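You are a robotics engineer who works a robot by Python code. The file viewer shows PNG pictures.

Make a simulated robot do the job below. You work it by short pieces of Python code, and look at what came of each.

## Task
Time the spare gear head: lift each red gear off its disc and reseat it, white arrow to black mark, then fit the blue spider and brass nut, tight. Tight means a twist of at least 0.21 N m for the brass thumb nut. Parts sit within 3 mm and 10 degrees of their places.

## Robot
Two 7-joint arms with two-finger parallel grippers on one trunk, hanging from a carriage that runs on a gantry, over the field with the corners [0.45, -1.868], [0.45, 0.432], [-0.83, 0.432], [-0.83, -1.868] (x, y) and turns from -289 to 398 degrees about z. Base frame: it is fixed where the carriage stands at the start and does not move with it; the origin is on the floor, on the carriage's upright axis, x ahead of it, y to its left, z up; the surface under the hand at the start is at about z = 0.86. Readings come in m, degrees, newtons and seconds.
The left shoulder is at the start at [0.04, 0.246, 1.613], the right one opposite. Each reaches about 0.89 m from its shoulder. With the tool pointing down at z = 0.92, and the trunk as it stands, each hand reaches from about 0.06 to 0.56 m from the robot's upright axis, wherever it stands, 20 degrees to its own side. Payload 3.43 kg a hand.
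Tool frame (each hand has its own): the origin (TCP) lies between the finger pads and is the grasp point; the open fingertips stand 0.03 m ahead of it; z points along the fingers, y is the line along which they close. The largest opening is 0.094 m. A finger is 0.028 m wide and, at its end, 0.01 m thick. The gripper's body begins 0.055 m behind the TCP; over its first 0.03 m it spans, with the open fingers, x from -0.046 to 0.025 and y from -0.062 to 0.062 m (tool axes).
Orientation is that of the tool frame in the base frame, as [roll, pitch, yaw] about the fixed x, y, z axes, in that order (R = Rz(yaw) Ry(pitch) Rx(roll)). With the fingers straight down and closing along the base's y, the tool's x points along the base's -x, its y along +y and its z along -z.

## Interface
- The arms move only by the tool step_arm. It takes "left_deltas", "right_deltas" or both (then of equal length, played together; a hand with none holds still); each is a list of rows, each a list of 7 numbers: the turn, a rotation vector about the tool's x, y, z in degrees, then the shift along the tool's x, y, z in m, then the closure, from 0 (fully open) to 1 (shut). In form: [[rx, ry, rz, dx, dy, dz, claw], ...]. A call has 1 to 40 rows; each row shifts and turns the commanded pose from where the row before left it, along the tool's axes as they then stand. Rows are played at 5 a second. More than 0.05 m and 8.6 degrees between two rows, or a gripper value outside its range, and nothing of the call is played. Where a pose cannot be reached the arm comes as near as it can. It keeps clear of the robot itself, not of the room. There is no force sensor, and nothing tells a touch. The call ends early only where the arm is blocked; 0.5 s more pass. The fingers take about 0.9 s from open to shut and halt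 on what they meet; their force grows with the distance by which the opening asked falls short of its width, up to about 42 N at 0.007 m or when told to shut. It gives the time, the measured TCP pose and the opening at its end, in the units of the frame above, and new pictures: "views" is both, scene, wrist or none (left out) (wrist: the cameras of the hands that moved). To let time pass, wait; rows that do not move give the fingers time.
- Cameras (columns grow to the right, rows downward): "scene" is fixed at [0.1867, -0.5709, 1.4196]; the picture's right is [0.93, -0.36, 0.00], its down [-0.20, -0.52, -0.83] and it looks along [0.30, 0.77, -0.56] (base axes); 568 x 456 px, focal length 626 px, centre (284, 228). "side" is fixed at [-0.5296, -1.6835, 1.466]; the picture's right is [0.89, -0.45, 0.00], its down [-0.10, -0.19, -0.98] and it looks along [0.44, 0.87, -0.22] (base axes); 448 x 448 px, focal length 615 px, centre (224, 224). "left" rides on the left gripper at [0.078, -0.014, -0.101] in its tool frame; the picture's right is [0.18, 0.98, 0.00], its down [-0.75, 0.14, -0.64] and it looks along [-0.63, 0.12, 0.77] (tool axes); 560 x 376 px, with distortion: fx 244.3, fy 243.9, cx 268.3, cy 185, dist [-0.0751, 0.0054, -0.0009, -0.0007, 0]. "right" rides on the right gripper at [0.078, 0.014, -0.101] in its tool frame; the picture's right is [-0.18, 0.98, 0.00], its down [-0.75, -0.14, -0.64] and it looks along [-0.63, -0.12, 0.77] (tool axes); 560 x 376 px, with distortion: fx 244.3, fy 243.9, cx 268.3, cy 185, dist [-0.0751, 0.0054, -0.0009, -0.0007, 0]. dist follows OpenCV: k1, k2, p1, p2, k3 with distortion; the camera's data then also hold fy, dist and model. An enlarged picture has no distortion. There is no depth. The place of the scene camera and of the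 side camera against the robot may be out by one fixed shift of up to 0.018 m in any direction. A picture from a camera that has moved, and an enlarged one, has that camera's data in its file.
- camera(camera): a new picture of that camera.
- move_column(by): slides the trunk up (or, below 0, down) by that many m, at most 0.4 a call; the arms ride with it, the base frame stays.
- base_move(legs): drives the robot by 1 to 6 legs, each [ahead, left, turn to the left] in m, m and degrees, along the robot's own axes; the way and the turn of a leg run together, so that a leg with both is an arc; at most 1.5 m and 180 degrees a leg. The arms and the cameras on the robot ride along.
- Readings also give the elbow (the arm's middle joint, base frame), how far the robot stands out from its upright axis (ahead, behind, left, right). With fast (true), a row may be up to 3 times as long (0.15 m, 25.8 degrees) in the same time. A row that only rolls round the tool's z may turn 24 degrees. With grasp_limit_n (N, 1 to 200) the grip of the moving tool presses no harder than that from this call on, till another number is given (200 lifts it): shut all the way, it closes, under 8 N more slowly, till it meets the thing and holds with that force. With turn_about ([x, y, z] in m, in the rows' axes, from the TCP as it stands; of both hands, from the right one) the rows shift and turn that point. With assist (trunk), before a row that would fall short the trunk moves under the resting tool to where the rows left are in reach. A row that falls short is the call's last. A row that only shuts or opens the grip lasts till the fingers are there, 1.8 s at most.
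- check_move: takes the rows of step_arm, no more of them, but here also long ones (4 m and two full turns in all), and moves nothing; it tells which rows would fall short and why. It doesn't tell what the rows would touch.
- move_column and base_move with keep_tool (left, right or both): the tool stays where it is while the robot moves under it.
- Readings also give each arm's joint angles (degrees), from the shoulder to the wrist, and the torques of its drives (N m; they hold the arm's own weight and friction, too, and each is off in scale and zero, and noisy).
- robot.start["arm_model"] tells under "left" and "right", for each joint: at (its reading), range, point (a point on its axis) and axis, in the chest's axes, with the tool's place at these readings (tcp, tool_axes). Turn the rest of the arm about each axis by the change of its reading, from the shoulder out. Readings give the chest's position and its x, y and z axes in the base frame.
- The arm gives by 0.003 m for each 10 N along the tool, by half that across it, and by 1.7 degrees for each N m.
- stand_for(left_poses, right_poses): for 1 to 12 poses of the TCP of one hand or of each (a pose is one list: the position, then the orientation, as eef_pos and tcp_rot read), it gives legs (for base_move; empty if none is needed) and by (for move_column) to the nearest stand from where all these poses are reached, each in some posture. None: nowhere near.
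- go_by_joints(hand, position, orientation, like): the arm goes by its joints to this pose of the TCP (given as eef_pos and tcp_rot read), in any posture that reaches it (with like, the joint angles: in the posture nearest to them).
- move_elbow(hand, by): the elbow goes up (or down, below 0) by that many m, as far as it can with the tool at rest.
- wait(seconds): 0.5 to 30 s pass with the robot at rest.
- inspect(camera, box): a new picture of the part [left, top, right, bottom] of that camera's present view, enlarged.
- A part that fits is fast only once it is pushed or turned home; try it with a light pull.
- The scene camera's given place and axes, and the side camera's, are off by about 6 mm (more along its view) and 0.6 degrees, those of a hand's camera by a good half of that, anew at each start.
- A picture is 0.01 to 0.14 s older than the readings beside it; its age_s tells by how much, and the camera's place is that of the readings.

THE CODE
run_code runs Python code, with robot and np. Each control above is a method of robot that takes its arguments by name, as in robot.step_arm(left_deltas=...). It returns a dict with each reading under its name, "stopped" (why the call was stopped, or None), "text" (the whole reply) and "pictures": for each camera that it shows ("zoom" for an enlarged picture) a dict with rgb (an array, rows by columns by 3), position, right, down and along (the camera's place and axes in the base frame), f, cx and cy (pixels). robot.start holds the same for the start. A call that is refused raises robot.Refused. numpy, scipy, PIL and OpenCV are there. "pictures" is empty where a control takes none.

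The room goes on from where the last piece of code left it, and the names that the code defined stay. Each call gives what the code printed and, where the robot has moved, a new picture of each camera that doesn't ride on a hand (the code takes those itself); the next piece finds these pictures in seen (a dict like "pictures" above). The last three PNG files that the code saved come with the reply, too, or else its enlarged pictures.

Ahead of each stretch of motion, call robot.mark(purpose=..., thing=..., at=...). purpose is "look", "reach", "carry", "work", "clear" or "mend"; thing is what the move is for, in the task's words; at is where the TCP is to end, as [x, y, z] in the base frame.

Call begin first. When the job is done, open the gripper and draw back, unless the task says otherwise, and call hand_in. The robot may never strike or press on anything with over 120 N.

Request:
begin()

```text
The code runs in /workdir/runs/start0.
time_s: 0.0
left_eef_pos: [0.2663, 0.1778, 1.1768]
left_tcp_rot: [-180.0, 0.0, 179.9]
left_grip_width: 0.0943
left_joint angles: [-24.7, 7.4, -15.3, 132.1, 0.6, -106.4, 16.4]
left_joint torques: [1.65, -0.65, 0.57, 8.06, -0.01, -0.03, 0.02]
left_elbow: [-0.0734, 0.284, 1.2972]
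right_eef_pos: [0.4558, -0.0771, 1.1551]
right_tcp_rot: [180.0, -0.1, -179.9]
right_grip_width: 0.0942
right_joint angles: [9.6, -4.2, -21.1, 93.8, -1.8, -104.3, 23.2]
right_joint torques: [13.22, -4.55, -0.62, 9.2, 0.08, 0.02, -0.3]
right_elbow: [0.1255, -0.2133, 1.2867]
trunk travel left (down, up): [-0.766, 0.015]
robot x, y, heading: [0.0022, 0.0017, -0.1]
stands out: [0.508, 0.147, 0.345, 0.308]
chest position: [-0.0003, -0.0001, 1.6134]
chest axes: [[1.0, 0.0, 0.0], [0.0, 1.0, 0.0], [0.0, 0.0, 1.0]]
at 0 s; pictures: scene, side
```

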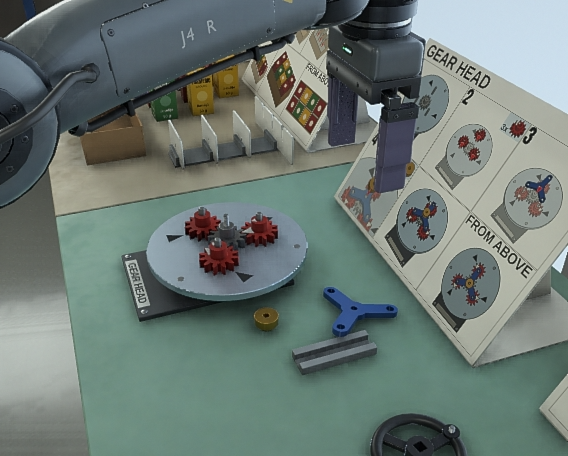

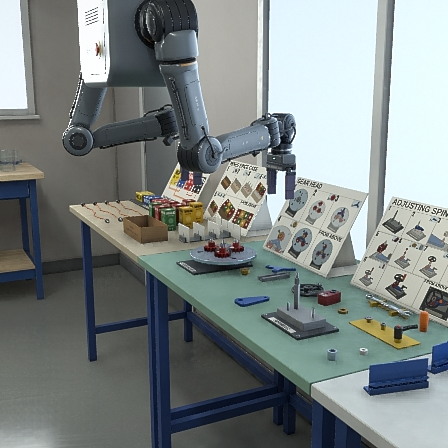

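```python
from PIL import Image
import cv2, json
def save(p,name):
    Image.fromarray(np.asarray(p['rgb']).astype(np.uint8)).save(name)
def meta(p): return {k:(v if k!='rgb' else np.asarray(v).shape) for k,v in p.items()}
print(robot.start.keys())
print(robot.start['arm_model'])
r=robot.inspect(camera='scene',box=[120,180,320,340]); z1=r['pictures']['zoom']; save(z1,'a.png'); print(meta(z1))
r=robot.inspect(camera='scene',box=[330,30,568,370]); z2=r['pictures']['zoom']; save(z2,'b.png'); print(meta(z2))
r=robot.camera(camera='right'); p=list(r['pictures'].values())[0]; save(p,'c.png'); print(meta(p))
```

```text
dict_keys(['stopped', 'text', 'time_s', 'left_eef_pos', 'left_tcp_rot', 'left_grip_width', 'left_joint angles', 'left_joint torques', 'left_elbow', 'right_eef_pos', 'right_tcp_rot', 'right_grip_width', 'right_joint angles', 'right_joint torques', 'right_elbow', 'trunk travel left (down, up)', 'robot x, y, heading', 'stands out', 'chest position', 'chest axes', 'pictures', 'arm_model'])
{'left': {'at': [-24.71, 7.44, -15.34, 132.14, 0.59, -106.42, 16.44], 'range': [[-66.0, 170.0], [-23.0, 147.0], [-147.0, 147.0], [2.0, 144.0], [-84.0, 84.0], [-115.0, 115.0], [-172.0, 172.0]], 'point': [[0.04, 0.1732, 0.0], [0.04, 0.2462, 0.0], [-0.0021, 0.2593, -0.0915], [-0.0735, 0.2818, -0.3188], [0.1946, 0.1997, -0.2688], [0.2665, 0.1785, -0.2467], [0.2665, 0.1785, -0.3017]], 'axis': [[0.0, -1.0, 0.0], [0.9085, 0.0, -0.418], [0.4144, -0.1295, 0.9008], [-0.2925, -0.9563, -0.0029], [-0.271, 0.08, 0.9593], [-0.283, -0.9591, 0.0], [0.0001, 0.0, 1.0]], 'slides': [False, False, False, False, False, False, False], 'tcp': [0.2665, 0.1785, -0.4367], 'tool_axes': [[-1.0, 0.0, 0.0001], [0.0, 1.0, 0.0], [-0.0001, 0.0, -1.0]]}, 'right': {'at': [9.57, -4.21, -21.13, 93.83, -1.76, -104.28,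 23.22], 'range': [[-66.0, 170.0], [-23.0, 147.0], [-147.0, 147.0], [2.0, 144.0], [-84.0, 84.0], [-115.0, 115.0], [-172.0, 172.0]], 'point': [[0.04, -0.1732, 0.0], [0.04, -0.2462, 0.0], [0.0569, -0.2387, -0.0999], [0.1248, -0.2101, -0.3275], [0.3873, -0.1069, -0.288], [0.4569, -0.077, -0.2688], [0.4569, -0.077, -0.3238]], 'axis': [[0.0, -1.0, 0.0], [-0.9861, 0.0, -0.1663], [0.1659, 0.0734, -0.9834], [0.3669, -0.9302, -0.0076], [0.2266, 0.0972, -0.9691], [0.3944, -0.9189, 0.0], [0.0, 0.0, -1.0]], 'slides': [False, False, False, False, False, False, False], 'tcp': [0.4569, -0.077, -0.4588], 'tool_axes': [[-1.0, -0.0001, 0.0], [-0.0001, 1.0, 0.0], [0.0, 0.0, -1.0]]}}
{'position': array([ 0.1867, -0.5709,  1.4196]), 'right': array([ 0.9332, -0.3594,  0.    ]), 'down': array([-0.201 , -0.5219, -0.829 ]), 'along': array([ 0.298 ,  0.7736, -0.5592]), 'f': 1779.0, 'cx': 465.8, 'cy': 137.1, 'age_s': 0.067, 'rgb': (456, 568, 3)}
{'position': array([ 0.1867, -0.5709,  1.4196]), 'right': array([ 0.9332, -0.3594,  0.    ]), 'down': array([-0.201 , -0.5219, -0.829 ]), 'along': array([ 0.298 ,  0.7736, -0.5592]), 'f': 840.1, 'cx': 187.1, 'cy': 265.6, 'age_s': 0.067, 'rgb': (456, 568, 3)}
{'position': array([ 0.3794, -0.0633,  1.257 ]), 'right': array([ 0.1842,  0.9829, -0.0016]), 'down': array([ 0.7538, -0.1401,  0.642 ]), 'along': array([ 0.6307, -0.1194, -0.7667]), 'f': 244.3, 'cx': 268.3, 'cy': 185.0, 'fy': 243.9, 'dist': array([-0.0751,  0.0054, -0.0009, -0.0007,  0.    ]), 'model': 'radial', 'age_s': 0.021, 'rgb': (376, 560, 3)}
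at 0 s; pictures: a.png, b.png, c.png
```

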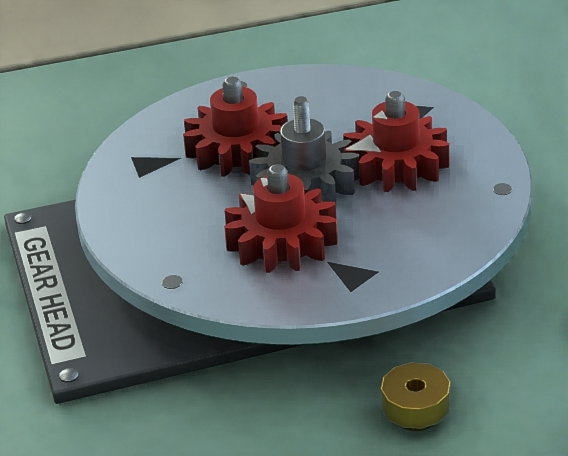

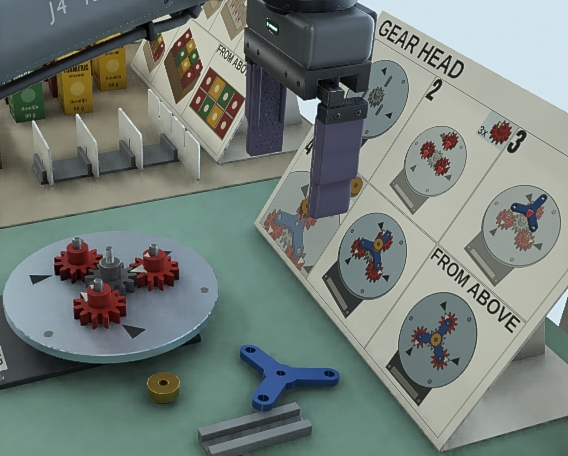

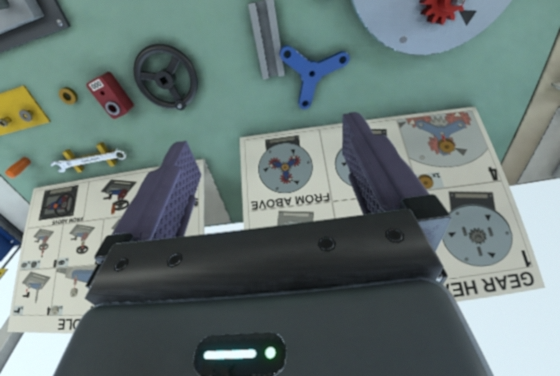

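```python
def up(p,name,k=2):
    im=Image.fromarray(np.asarray(p['rgb']).astype(np.uint8)); im=im.resize((int(im.width*k),int(im.height*k)),Image.LANCZOS); im.save(name)
r=robot.inspect(camera='scene',box=[425,235,520,345]); z1=r['pictures']['zoom']; up(z1,'a.png')
r=robot.inspect(camera='scene',box=[425,100,568,240]); z2=r['pictures']['zoom']; up(z2,'b.png')
r=robot.camera(camera='left'); p=list(r['pictures'].values())[0]; up(p,'c.png'); print(meta(p)); L0=p
```

```text
{'position': array([0.1877, 0.1637, 1.2776]), 'right': array([-1.840e-01,  9.829e-01, -3.000e-04]), 'down': array([0.7533, 0.1412, 0.6423]), 'along': array([ 0.6314,  0.1179, -0.7664]), 'f': 244.3, 'cx': 268.3, 'cy': 185.0, 'fy': 243.9, 'dist': array([-0.0751,  0.0054, -0.0009, -0.0007,  0.    ]), 'model': 'radial', 'age_s': 0.039, 'rgb': (376, 560, 3)}
at 0 s; pictures: a.png, b.png, c.png
```

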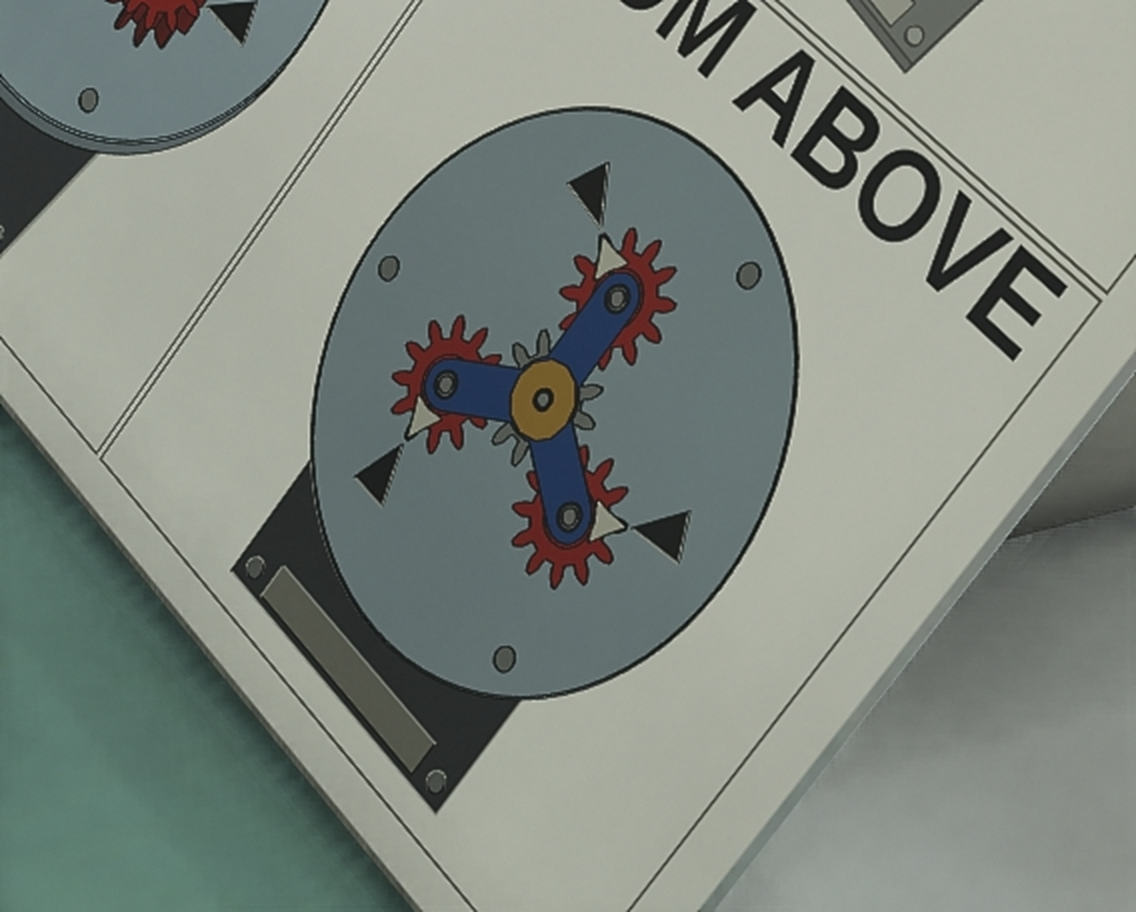

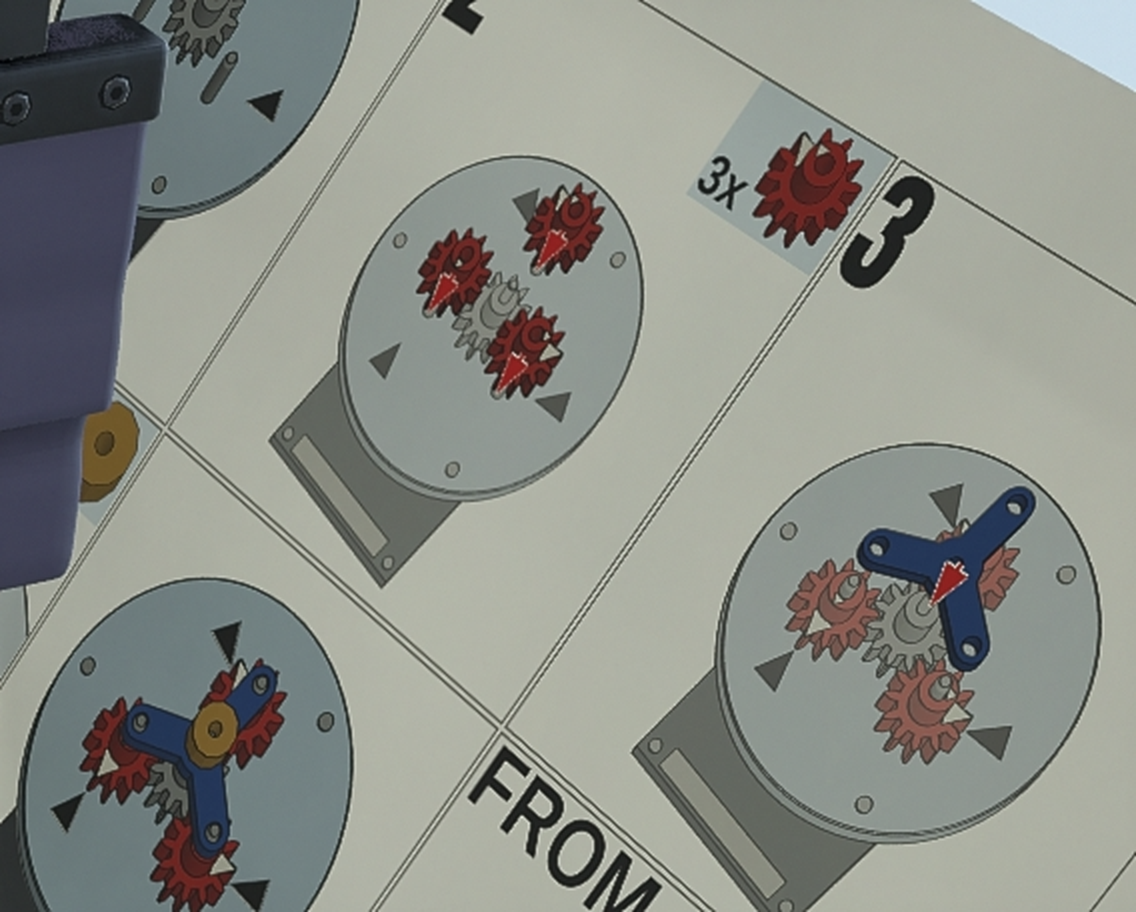

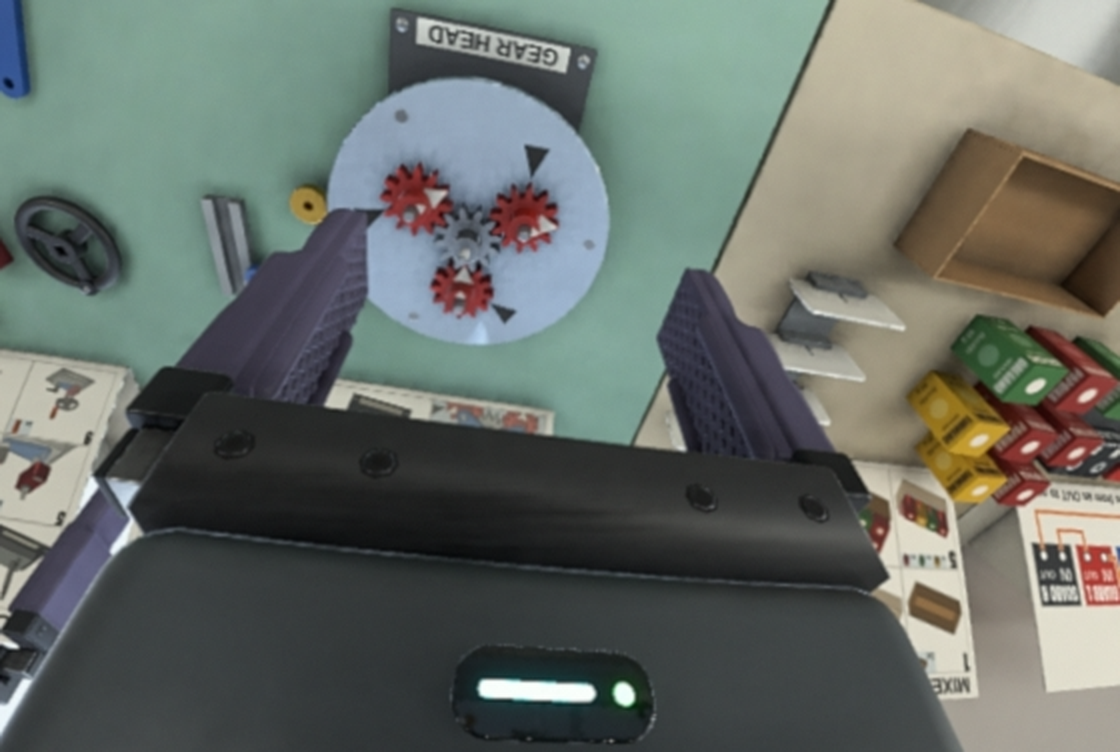

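```python
P={}
def zoom(cam,box,key,name=None,k=2):
    r=robot.inspect(camera=cam,box=box); z=r['pictures']['zoom']; P[key]=z
    if name: up(z,name,k)
    return z
z=zoom('left',[170,65,305,175],'L0','a.png'); print(meta(z))
z=zoom('scene',[180,200,285,285],'S0','b.png'); print(meta(z))
z=zoom('side',[170,215,300,300],'D0','c.png'); print(meta(z))
```

```text
{'position': array([0.1877, 0.1637, 1.2776]), 'right': array([-1.840e-01,  9.829e-01, -3.000e-04]), 'down': array([0.7533, 0.1412, 0.6423]), 'along': array([ 0.6314,  0.1179, -0.7664]), 'f': 806.5, 'cx': 385.1, 'cy': 408.4, 'age_s': 0.039, 'rgb': (375, 560, 3)}
{'position': array([ 0.1867, -0.5709,  1.4196]), 'right': array([ 0.9332, -0.3594,  0.    ]), 'down': array([-0.201 , -0.5219, -0.829 ]), 'along': array([ 0.298 ,  0.7736, -0.5592]), 'f': 3360.6, 'cx': 560.3, 'cy': 150.2, 'age_s': 0.067, 'rgb': (456, 568, 3)}
{'position': array([-0.5296, -1.6835,  1.466 ]), 'right': array([ 0.8942, -0.4477,  0.    ]), 'down': array([-0.0972, -0.1941, -0.9762]), 'along': array([ 0.437 ,  0.8729, -0.2171]), 'f': 2120.9, 'cx': 186.1, 'cy': 108.6, 'age_s': 0.097, 'rgb': (448, 448, 3)}
at 0 s; pictures: a.png, b.png, c.png
```

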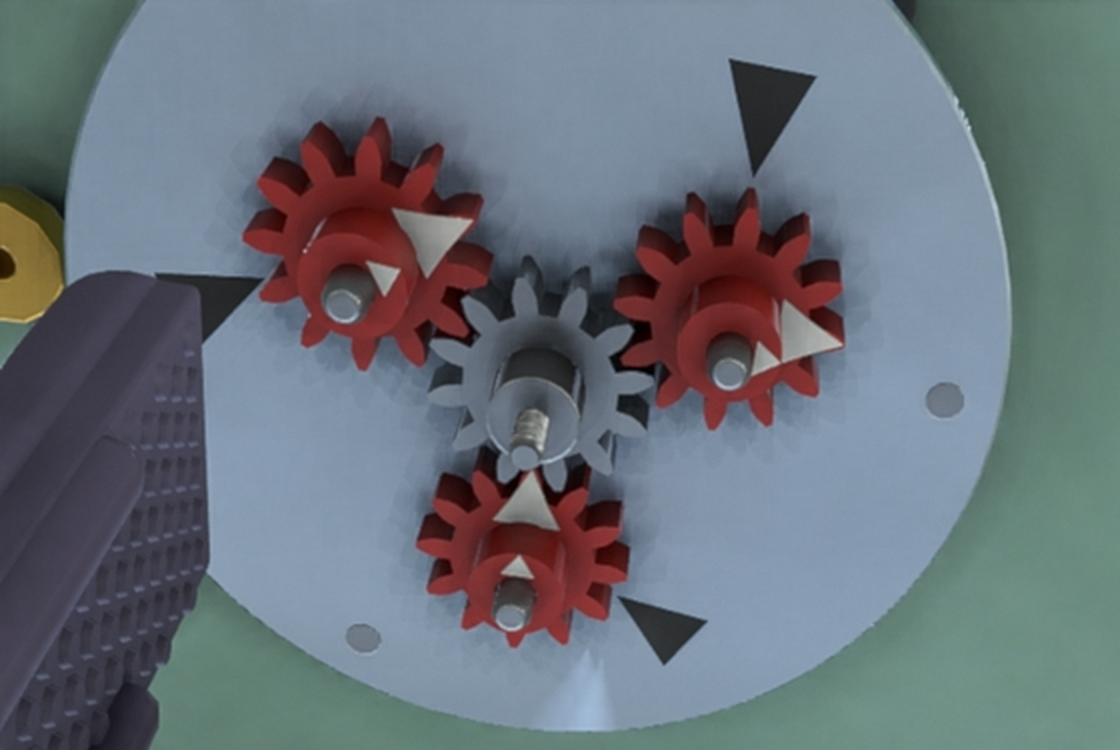

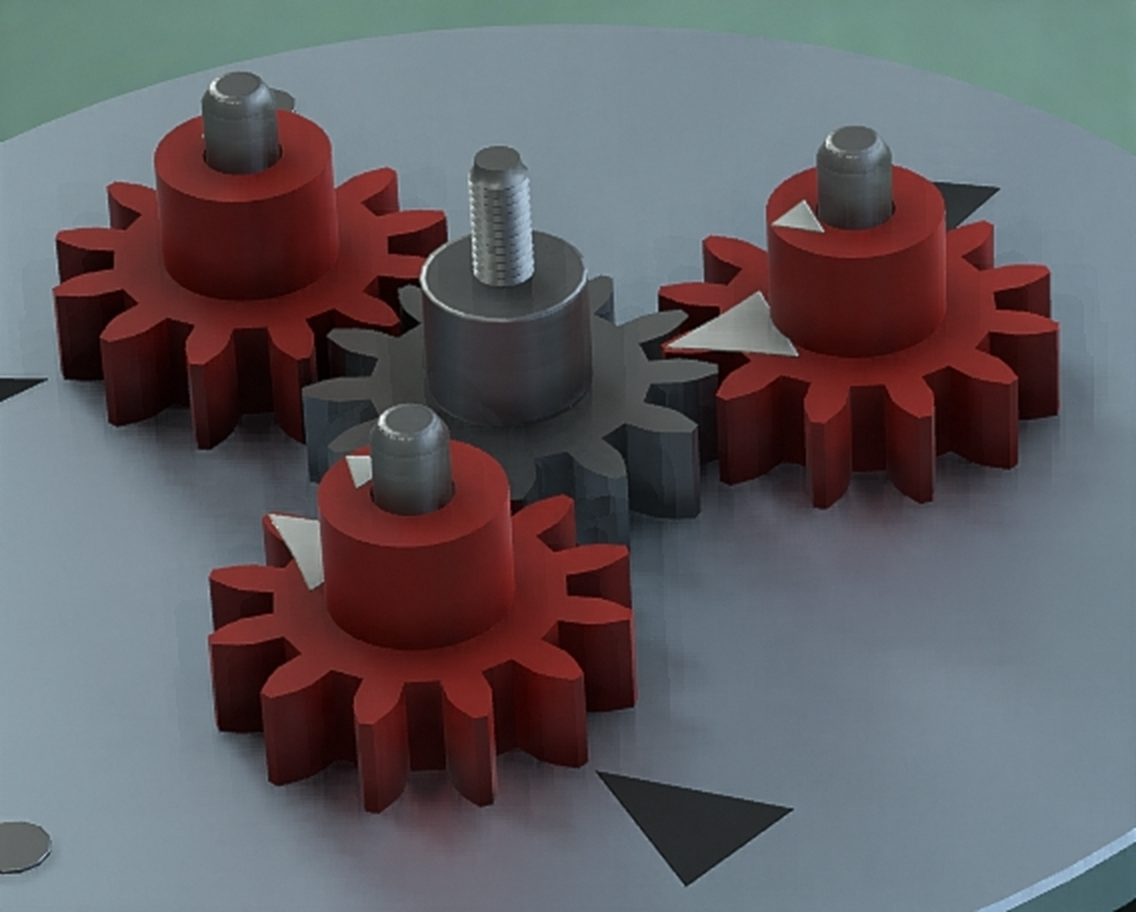

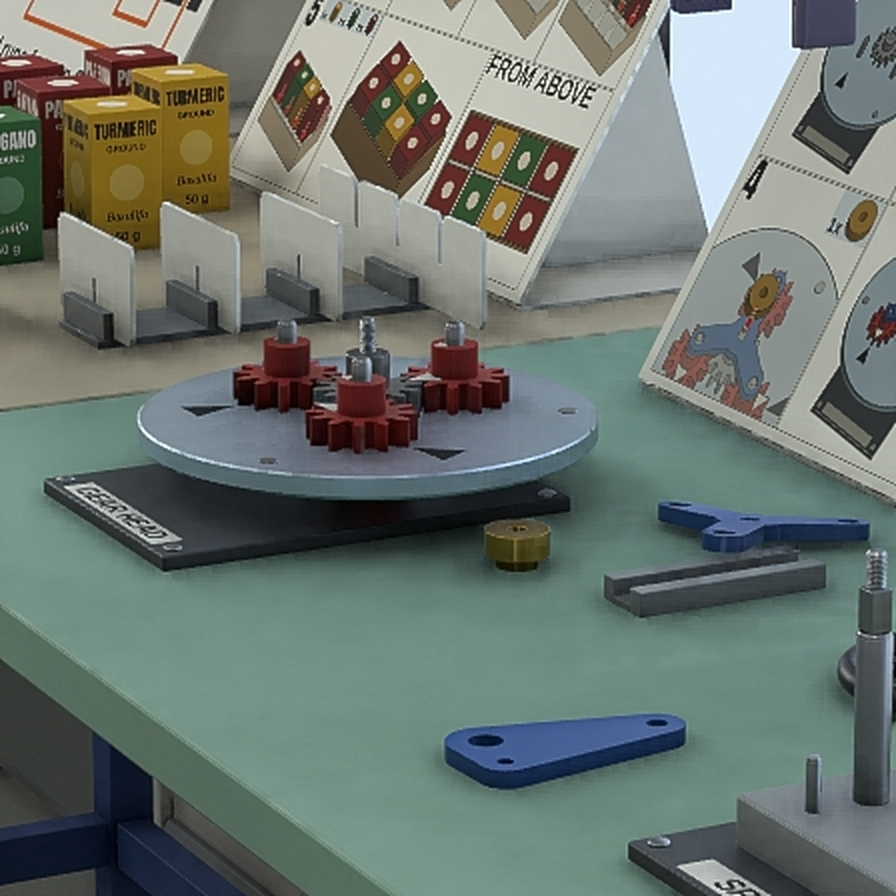

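```python
def ray(p,uv,k=2):
    u=(uv[0]+0.5)/k-0.5; v=(uv[1]+0.5)/k-0.5
    if 'dist' in p and p['dist'] is not None:
        K=np.array([[p['f'],0,p['cx']],[0,p.get('fy',p['f']),p['cy']],[0,0,1]])
        x,y=cv2.undistortPoints(np.array([[[u,v]]],float),K,np.array(p['dist'],float))[0,0]
    else:
        x=(u-p['cx'])/p['f']; y=(v-p['cy'])/p['f']
    d=np.array(p['along'])+x*np.array(p['right'])+y*np.array(p['down'])
    return np.array(p['position'],float),d/np.linalg.norm(d)
def tri(obs):
    A=np.zeros((3,3));b=np.zeros(3);rs=[ray(P[k],uv) for k,uv in obs]
    for o,d in rs:
        M=np.eye(3)-np.outer(d,d);A+=M;b+=M@o
    x=np.linalg.solve(A,b)
    return x,[np.linalg.norm((np.eye(3)-np.outer(d,d))@(x-o)) for o,d in rs]
def onz(key,uv,z,k=2):
    o,d=ray(P[key],uv,k); return o+d*(z-o[2])/d[2]
def proj(p,X,k=2):
    X=np.asarray(X,float)-p['position']; x=X@p['right']/(X@p['along']); y=X@p['down']/(X@p['along'])
    if 'dist' in p and p['dist'] is not None:
        k1,k2,p1,p2,k3=p['dist']; r2=x*x+y*y; s=1+k1*r2+k2*r2*r2
        x,y=x*s+2*p1*x*y+p2*(r2+2*x*x), y*s+p1*(r2+2*y*y)+2*p2*x*y
    u=p['cx']+p['f']*x; v=p['cy']+p.get('fy',p['f'])*y
    return np.array([(u+0.5)*k-0.5,(v+0.5)*k-0.5]).T
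np.set_printoptions(precision=4,suppress=True)
pts={'pinA':[('S0',(409,421)),('L0',(343,304))],
'pinB':[('S0',(238,85)),('L0',(729,373))],
'pinC':[('S0',(854,138)),('L0',(511,615))],
'stud':[('S0',(498,158)),('L0',(524,456))],
'markA':[('S0',(597,771)),('L0',(264,278))],
'markB':[('S0',(47,380)),('L0',(754,178))],
'markC2':[('S0',(1000,188)),('L0',(664,664))],
'arrA':[('S0',(270,514)),('L0',(473,220))],
'arrC':[('S0',(666,349)),('L0',(532,470))],
'arrC_s':[('S0',(772,225)),('L0',(519,556))],
'arrA_s':[('S0',(346,457)),('L0',(399,268))],
}
for k,v in pts.items():
    x,e=tri(v); print(k,x,np.array(e))
z=zoom('scene',[245,275,405,380],'S1','a.png')
z=zoom('right',[240,0,360,120],'R1','b.png')
z=zoom('side',[225,250,305,295],'D1','c.png')
```

```text
pinA [0.346  0.0982 0.939 ] [0.0042 0.0042]
pinB [0.3467 0.1834 0.938 ] [0.0043 0.0043]
pinC [0.4197 0.1406 0.938 ] [0.004 0.004]
stud [0.3709 0.1406 0.9464] [0.0041 0.0041]
markA [0.3606 0.0718 0.8994] [0.0039 0.0039]
markB [0.3166 0.1832 0.898 ] [0.0043 0.0043]
markC2 [0.4555 0.1823 0.8966] [0.0037 0.0037]
arrA [0.3326 0.1217 0.9127] [0.0042 0.0042]
arrC [0.3927 0.1404 0.9115] [0.0036 0.0036]
arrC_s [0.4082 0.1404 0.9275] [0.0035 0.0035]
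arrA_s [0.34   0.1082 0.9286] [0.0041 0.0041]
at 0 s; pictures: a.png, b.png, c.png
```

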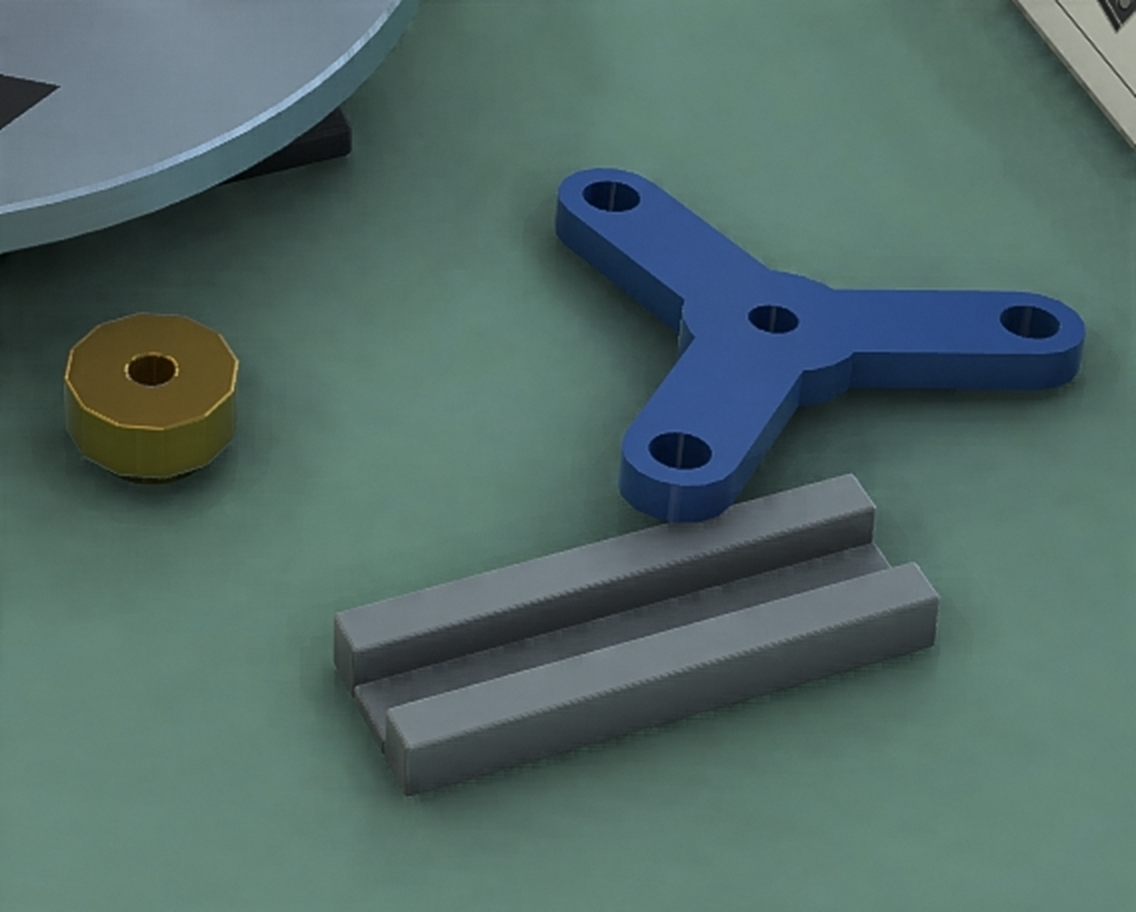

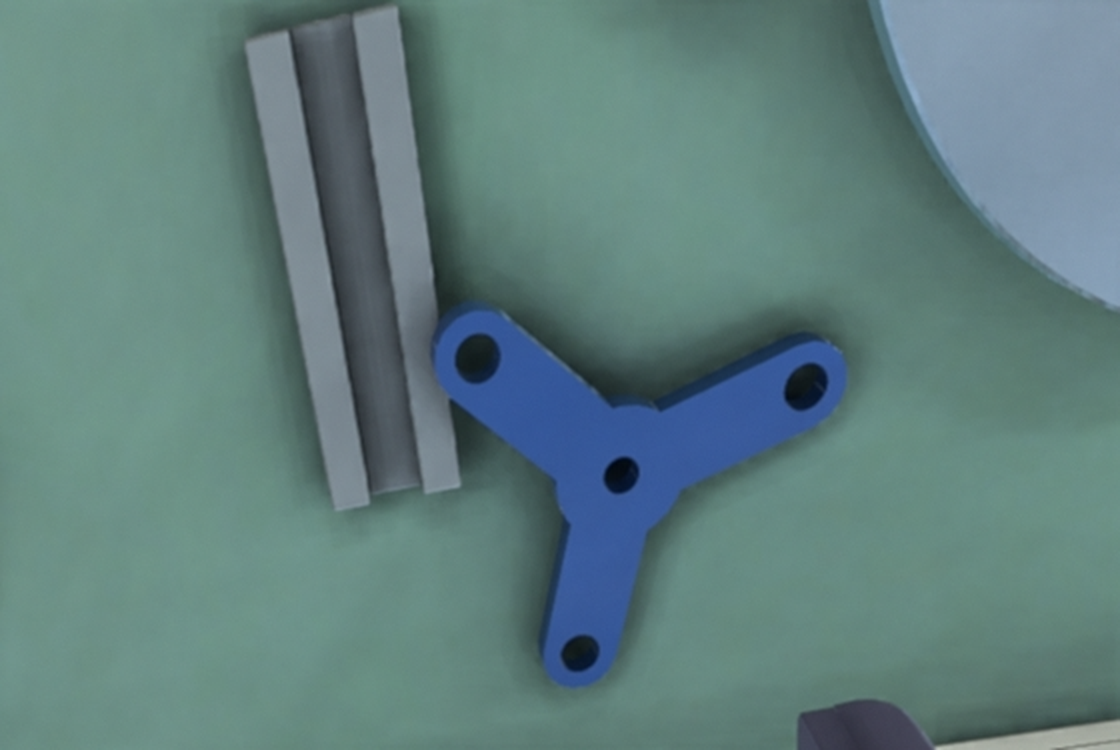

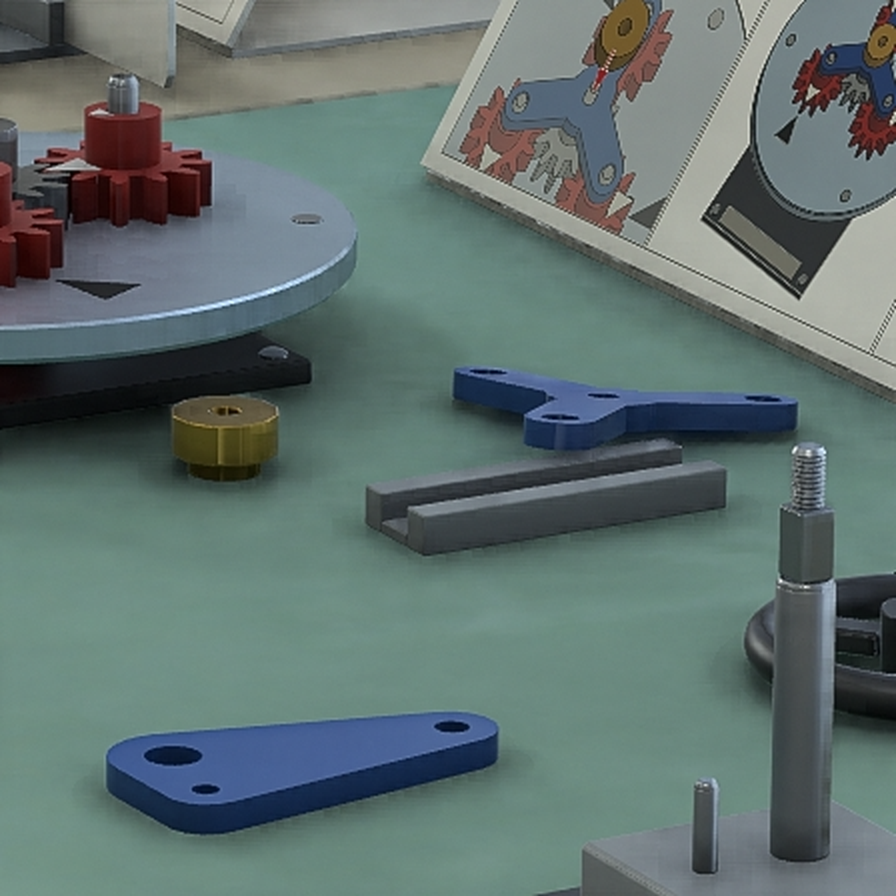

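```python
def ray(p,uv,k=2):
    u=(uv[0]+0.5)/k; v=(uv[1]+0.5)/k
    if 'dist' in p and p['dist'] is not None:
        K=np.array([[p['f'],0,p['cx']],[0,p.get('fy',p['f']),p['cy']],[0,0,1]])
        x,y=cv2.undistortPoints(np.array([[[u,v]]],float),K,np.array(p['dist'],float))[0,0]
    else:
        x=(u-p['cx'])/p['f']; y=(v-p['cy'])/p['f']
    d=np.array(p['along'])+x*np.array(p['right'])+y*np.array(p['down'])
    return np.array(p['position'],float),d/np.linalg.norm(d)
z=zoom('left',[90,0,320,190],'L1','a.png')
z=zoom('scene',[115,190,315,325],'S2','b.png')
z=zoom('right',[345,0,525,75],'R2','c.png')
print(robot.start['text'])
```

```text
time_s: 0.0
left_eef_pos: [0.2663, 0.1778, 1.1768]
left_tcp_rot: [-180.0, 0.0, 179.9]
left_grip_width: 0.0943
left_joint angles: [-24.7, 7.4, -15.3, 132.1, 0.6, -106.4, 16.4]
left_joint torques: [1.65, -0.65, 0.57, 8.06, -0.01, -0.03, 0.02]
left_elbow: [-0.0734, 0.284, 1.2972]
right_eef_pos: [0.4558, -0.0771, 1.1551]
right_tcp_rot: [180.0, -0.1, -179.9]
right_grip_width: 0.0942
right_joint angles: [9.6, -4.2, -21.1, 93.8, -1.8, -104.3, 23.2]
right_joint torques: [13.22, -4.55, -0.62, 9.2, 0.08, 0.02, -0.3]
right_elbow: [0.1255, -0.2133, 1.2867]
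trunk travel left (down, up): [-0.766, 0.015]
robot x, y, heading: [0.0022, 0.0017, -0.1]
stands out: [0.508, 0.147, 0.345, 0.308]
chest position: [-0.0003, -0.0001, 1.6134]
chest axes: [[1.0, 0.0, 0.0], [0.0, 1.0, 0.0], [0.0, 0.0, 1.0]]
at 0 s; pictures: a.png, b.png, c.png
```

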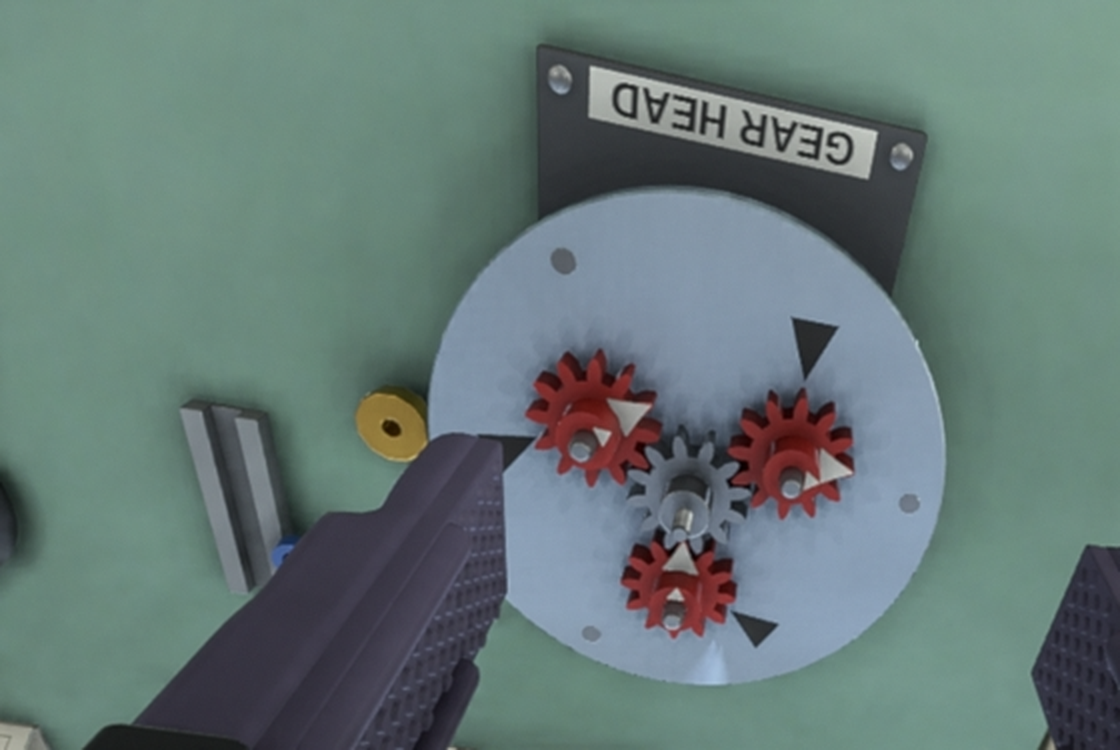

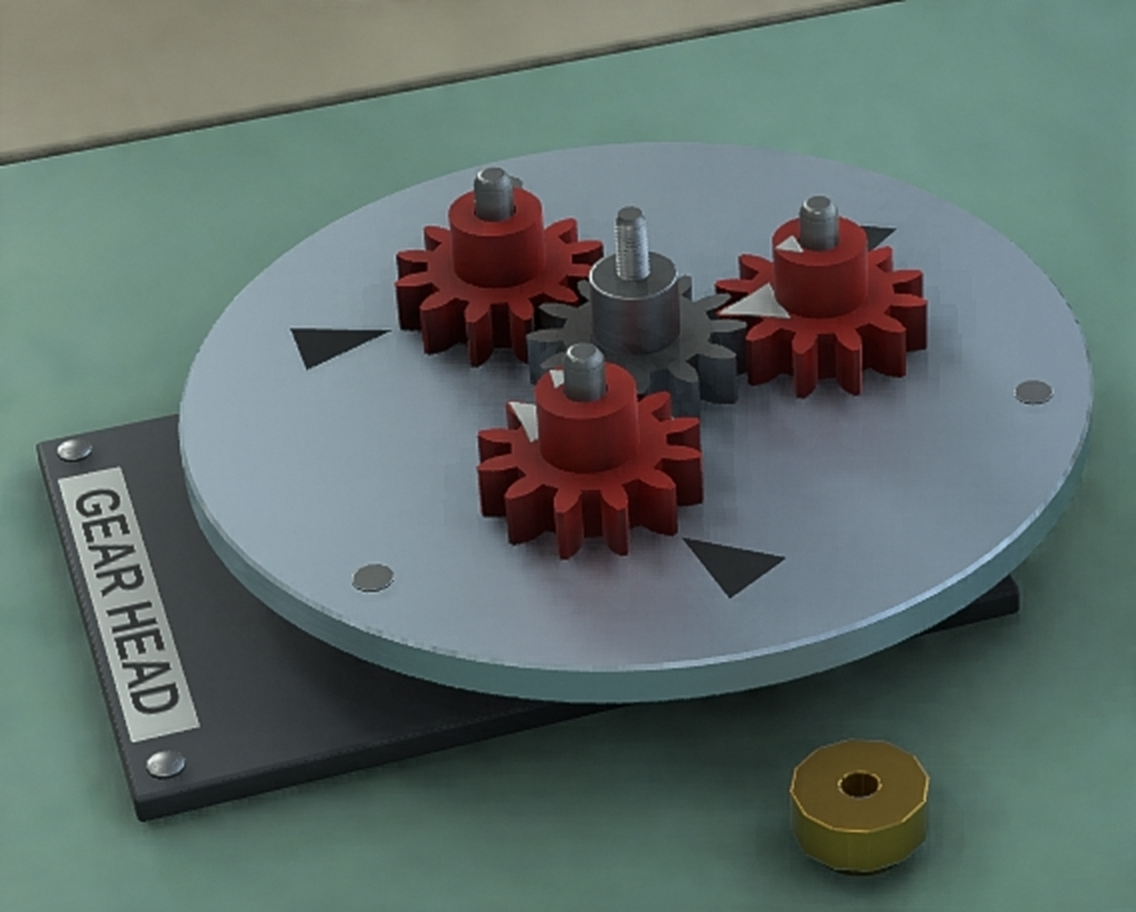

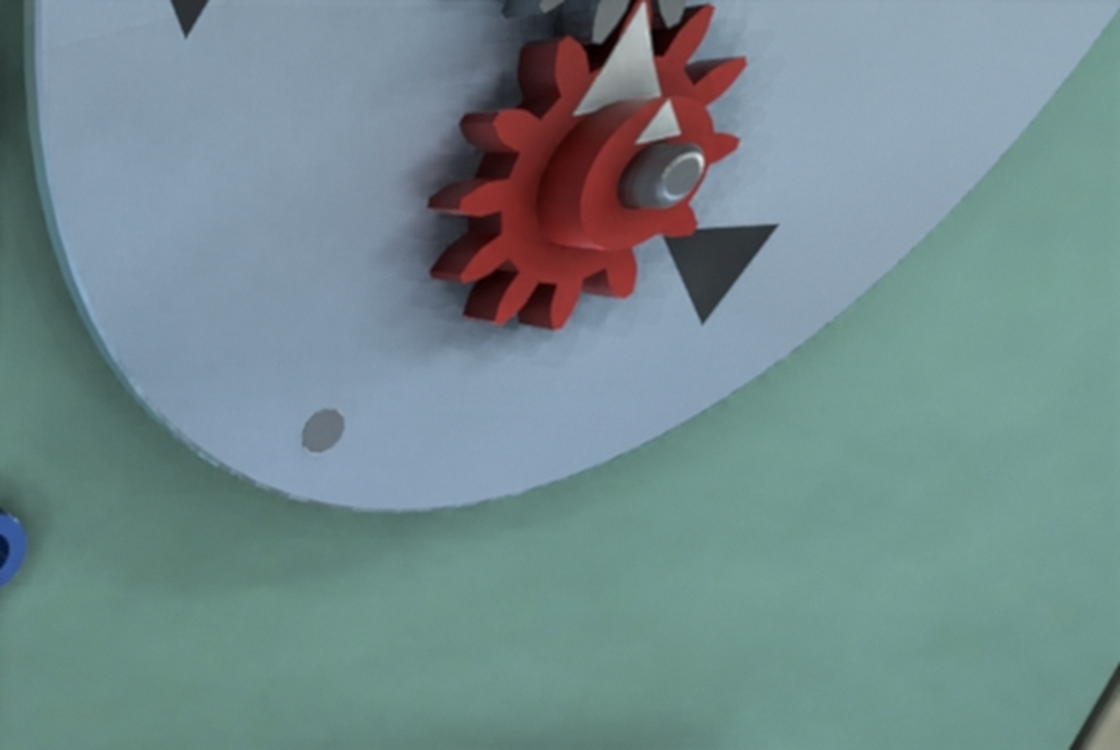

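```python
from scipy.spatial.transform import Rotation as Rot
from scipy.optimize import least_squares
CAM={'S':'scene','D':'side','L':'left','R':'right'}
OBS=[]  # (key, name, u,v, sigma px in the 2x picture)
def add(key,d,s=1.5):
    for n,uv in d.items(): OBS.append((key,n,uv[0],uv[1],s))
add('S0',dict(pinA=(409,421),pinB=(238,85),pinC=(854,138),stud=(498,158),mA0=(597,771),mA1=(793,809),mA2=(686,885),mB0=(47,380),mC1=(1000,188)),2.5)
OBS[-1]=('S0','mC2',1000,188,2.5)
add('S2',dict(mB0=(391,331),mB1=(290,328),mB2=(307,369),dA=(373,577),dC=(1033,391),nut=(859,783)))
add('L0',dict(pinA=(343,304),pinB=(729,373),pinC=(511,615),stud=(524,456),mA0=(264,278),mB0=(754,178),mB1=(817,77),mB2=(729,59),mC0=(618,597),mC1=(708,621),mC2=(664,664),dC=(363,638),dB=(945,400)))
add('L1',dict(dA=(563,261),nut=(391,428),b2=(180,408)))
add('R2',dict(pinC=(682,175),mC1=(778,224),mC2=(702,324),mA1=(186,38),dC=(323,430)))
add('R1',dict(h0=(621,475),h1=(806,386),h2=(477,357),h3=(580,653),b1=(398,6),b2=(246,41),b3=(335,510),b4=(460,487)))
add('S1',dict(nut=(152,369),h0=(773,319),h1=(611,196),h2=(680,450),h3=(1030,321),b1=(336,613),b2=(407,749),b3=(938,597),b4=(853,474)),2)
add('D0',dict(pinA=(361,358),pinB=(287,322),pinC=(454,323),stud=(367,319),dA=(268,461),dC=(568,411),nut=(517,528)))
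add('D1',dict(pinC=(123,77),dC=(306,218),nut=(226,410),h0=(603,395),h1=(486,372),h2=(559,417),h3=(764,398),b2=(424,516),b3=(726,471)),2)
# mark corners: name them so that they are the same under a turn of 120 degrees
def rz(a): a=np.radians(a); return np.array([[np.cos(a),-np.sin(a),0],[np.sin(a),np.cos(a),0],[0,0,1]])
for k,n,u,v,s in OBS:
    if n[0] in 'md' and k[0] in 'L': print(k,n,onz(k,(u,v),0.898))
for k,n,u,v,s in OBS:
    if n[0] in 'm' and k[0] in 'S': print(k,n,onz(k,(u,v),0.898))
```

```text
L0 mA0 [0.3571 0.0718 0.898 ]
L0 mB0 [0.3123 0.1832 0.898 ]
L0 mB1 [0.2882 0.193  0.898 ]
L0 mB2 [0.2881 0.1732 0.898 ]
L0 mC0 [0.4306 0.1665 0.898 ]
L0 mC1 [0.4338 0.1921 0.898 ]
L0 mC2 [0.4504 0.1821 0.898 ]
L0 dC [0.4572 0.0977 0.898 ]
L0 dB [0.3575 0.2404 0.898 ]
L1 dA [0.2843 0.0828 0.898 ]
S0 mA0 [0.3652 0.0755 0.898 ]
S0 mA1 [0.3857 0.0594 0.898 ]
S0 mA2 [0.3686 0.0498 0.898 ]
S0 mB0 [0.3211 0.185  0.898 ]
S0 mC2 [0.4589 0.1834 0.898 ]
S2 mB0 [0.3209 0.1848 0.898 ]
S2 mB1 [0.2969 0.1955 0.898 ]
S2 mB2 [0.297  0.1758 0.898 ]
at 0 s; pictures: none, as the robot has not moved
```

```python
ANG={'C':0,'B':120,'A':240}
SIDE={'mA1':1,'mB2':1,'mC1':1,'mA2':-1,'mB1':-1,'mC2':-1}
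G0=dict(cx=0.368,cy=0.140,th=0.,Rp=0.0488,zd=0.898,zp=0.938,zs=0.946,ma=60.,m0=0.030,m1=0.054,mw=0.010,dr=0.1,da=-25.)
FREE={}
def model_pt(G,n):
    c=np.array([G['cx'],G['cy'],0])
    if n=='stud': return c+[0,0,G['zs']]
    if n.startswith('pin'): return c+rz(G['th']+ANG[n[3]])@[G['Rp'],0,G['zp']]
    if n[0]=='m' and n[1] in 'ABC':
        loc=[G['m0'],0,0] if n[2]=='0' else [G['m1'],SIDE[n]*G['mw'],0]
        return c+rz(G['th']+ANG[n[1]])@(np.array([G['Rp'],0,G['zd']])+rz(G['ma'])@loc)
    if n[0]=='d' and n[1] in 'ABC': return c+rz(G['th']+ANG[n[1]]+G['da'])@[G['dr'],0,G['zd']]
    return None
CE={c:np.zeros(6) for c in 'SDLR'}   # mount errors in camera axes (shift m, turn rad)
PE={}  # per-pose reading errors
POSE={} # picture key -> pose id (hand cameras)
def corr(key,CE_=None,PE_=None):
    CE_=CE if CE_ is None else CE_; PE_=PE if PE_ is None else PE_
    p=P[key]; e=CE_[key[0]]
    M=np.array([p['right'],p['down'],p['along']]).T
    U,_,Vt=np.linalg.svd(M); M=U@Vt
    pos=np.array(p['position'])+M@e[:3]; M=M@Rot.from_rotvec(e[3:]).as_matrix()
    if POSE.get(key) in PE_:
        q=PE_[POSE[key]]; pos=pos+q[:3]; M=Rot.from_rotvec(q[3:]).as_matrix()@M
    q=dict(p); q.update(position=pos,right=M[:,0],down=M[:,1],along=M[:,2]); return q
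def proj(p,X,k=2):
    X=np.asarray(X,float)-p['position']; x=X@p['right']/(X@p['along']); y=X@p['down']/(X@p['along'])
    if 'dist' in p and p['dist'] is not None:
        k1,k2,p1,p2,k3=p['dist']; r2=x*x+y*y; s=1+k1*r2+k2*r2*r2
        x,y=x*s+2*p1*x*y+p2*(r2+2*x*x), y*s+p1*(r2+2*y*y)+2*p2*x*y
    u=p['cx']+p['f']*x; v=p['cy']+p.get('fy',p['f'])*y
    return np.array([u*k-0.5,v*k-0.5]).T
G=dict(G0)
def BA(verbose=True,sp=0.0003,sr=0.1):
    global G,FREE,CE,PE,COV
    gk=list(G0); fk=sorted({o[1] for o in OBS if model_pt(G,o[1]) is None})
    for n in fk:
        if n not in FREE: FREE[n]=tri([(o[0],(o[2],o[3])) for o in OBS if o[1]==n])[0]
    pk=sorted({POSE[o[0]] for o in OBS if o[0] in POSE})
    x0=np.concatenate([[G[k] for k in gk]]+[FREE[n] for n in fk]+[CE[c] for c in 'SDLR']+[np.zeros(3)]+[PE.get(k,np.zeros(6)) for k in pk])
    def un(x):
        g=dict(zip(gk,x)); i=len(gk); f={n:x[i+3*j:i+3*j+3] for j,n in enumerate(fk)}; i+=3*len(fk)
        ce={c:x[i+6*j:i+6*j+6] for j,c in enumerate('SDLR')}; i+=24; sh=x[i:i+3]; i+=3
        pe={k:x[i+6*j:i+6*j+6] for j,k in enumerate(pk)}
        return g,f,ce,sh,pe
    keys=sorted({o[0] for o in OBS})
    def res(x):
        g,f,ce,sh,pe=un(x); cams={k:corr(k,ce,pe) for k in keys}; r=[]; pt={}
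        for k,n,u,v,s in OBS:
            if n not in pt: pt[n]=f[n] if n in f else model_pt(g,n)
            r+=list((proj(cams[k],pt[n])-[u,v])/s)
        for c,k in (('S','S0'),('D','D0')):
            M=np.array([P[k]['right'],P[k]['down'],P[k]['along']])
            r+=list((ce[c][:3]-M@sh)/[0.004,0.004,0.008])+list(ce[c][3:]/np.radians(0.45))
        for c in 'LR': r+=list(ce[c][:3]/0.0025)+list(ce[c][3:]/np.radians(0.3))
        r+=list(sh/0.008)
        for k in pk: r+=list(pe[k][:3]/sp)+list(pe[k][3:]/np.radians(sr))
        return np.array(r)
    s=least_squares(res,x0,x_scale='jac')
    G,f,CE,sh,PE=un(s.x); FREE.update(f)
    COV=np.linalg.inv(s.jac.T@s.jac); sd=np.sqrt(np.diag(COV))
    if verbose:
        print('cost',2*s.cost,'n',len(s.fun)-len(s.x))
        print({k:(round(G[k],4),round(sd[i],4)) for i,k in enumerate(gk)})
        for n in fk: print(n,FREE[n])
        for c in CE: print(c,CE[c][:3]*1000,np.degrees(CE[c][3:]))
        for k in PE: print('pose',k,PE[k][:3]*1000,np.degrees(PE[k][3:]))
        for j,o in enumerate(OBS):
            if np.hypot(*s.fun[2*j:2*j+2])>2.5: print('out',o,s.fun[2*j:2*j+2]*o[4])
POSE.update(L0='l0',L1='l0',R1='r0',R2='r0')
BA()
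for n in 'ABC': print(n,model_pt(G,'pin'+n))
```

```text
cost 25.9494955160634 n 98
{'cx': (np.float64(0.3678), np.float64(0.0021)), 'cy': (np.float64(0.1435), np.float64(0.0021)), 'th': (np.float64(-0.0077), np.float64(0.2283)), 'Rp': (np.float64(0.0486), np.float64(0.0003)), 'zd': (np.float64(0.9009), np.float64(0.0028)), 'zp': (np.float64(0.9413), np.float64(0.0026)), 'zs': (np.float64(0.9493), np.float64(0.0026)), 'ma': (np.float64(59.9559), np.float64(0.2678)), 'm0': (np.float64(0.0297), np.float64(0.0003)), 'm1': (np.float64(0.0536), np.float64(0.0003)), 'mw': (np.float64(0.0098), np.float64(0.0001)), 'dr': (np.float64(0.0996), np.float64(0.0006)), 'da': (np.float64(-25.0327), np.float64(0.1909))}
b1 [ 0.3881 -0.0592  0.8707]
b2 [ 0.3878 -0.0927  0.871 ]
b3 [ 0.4869 -0.0925  0.8704]
b4 [ 0.4872 -0.0596  0.8705]
h0 [ 0.4913 -0.0185  0.8721]
h1 [0.4799 0.0289 0.8683]
h2 [ 0.4563 -0.0516  0.8794]
h3 [ 0.5378 -0.0325  0.8686]
nut [0.377  0.0038 0.8775]
S [-3.6629  2.8187 -1.5979] [ 0.271  -0.2137 -0.1611]
D [-5.2448  5.8341 -0.2336] [-0.1761 -0.2126  0.2399]
L [0.4243 2.1834 1.0283] [-0.0754  0.2124  0.0931]
R [-1.202  -1.4075 -0.8352] [-0.0277  0.1173 -0.0808]
pose l0 [0.0319 0.0122 0.0088] [ 0.0258 -0.0037  0.0072]
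pose r0 [-0.0261 -0.0127 -0.0038] [ 0.0036 -0.0038  0.0153]
A [0.3435 0.1014 0.9413]
B [0.3435 0.1856 0.9413]
C [0.4165 0.1435 0.9413]
at 0 s; pictures: none, as the robot has not moved
```

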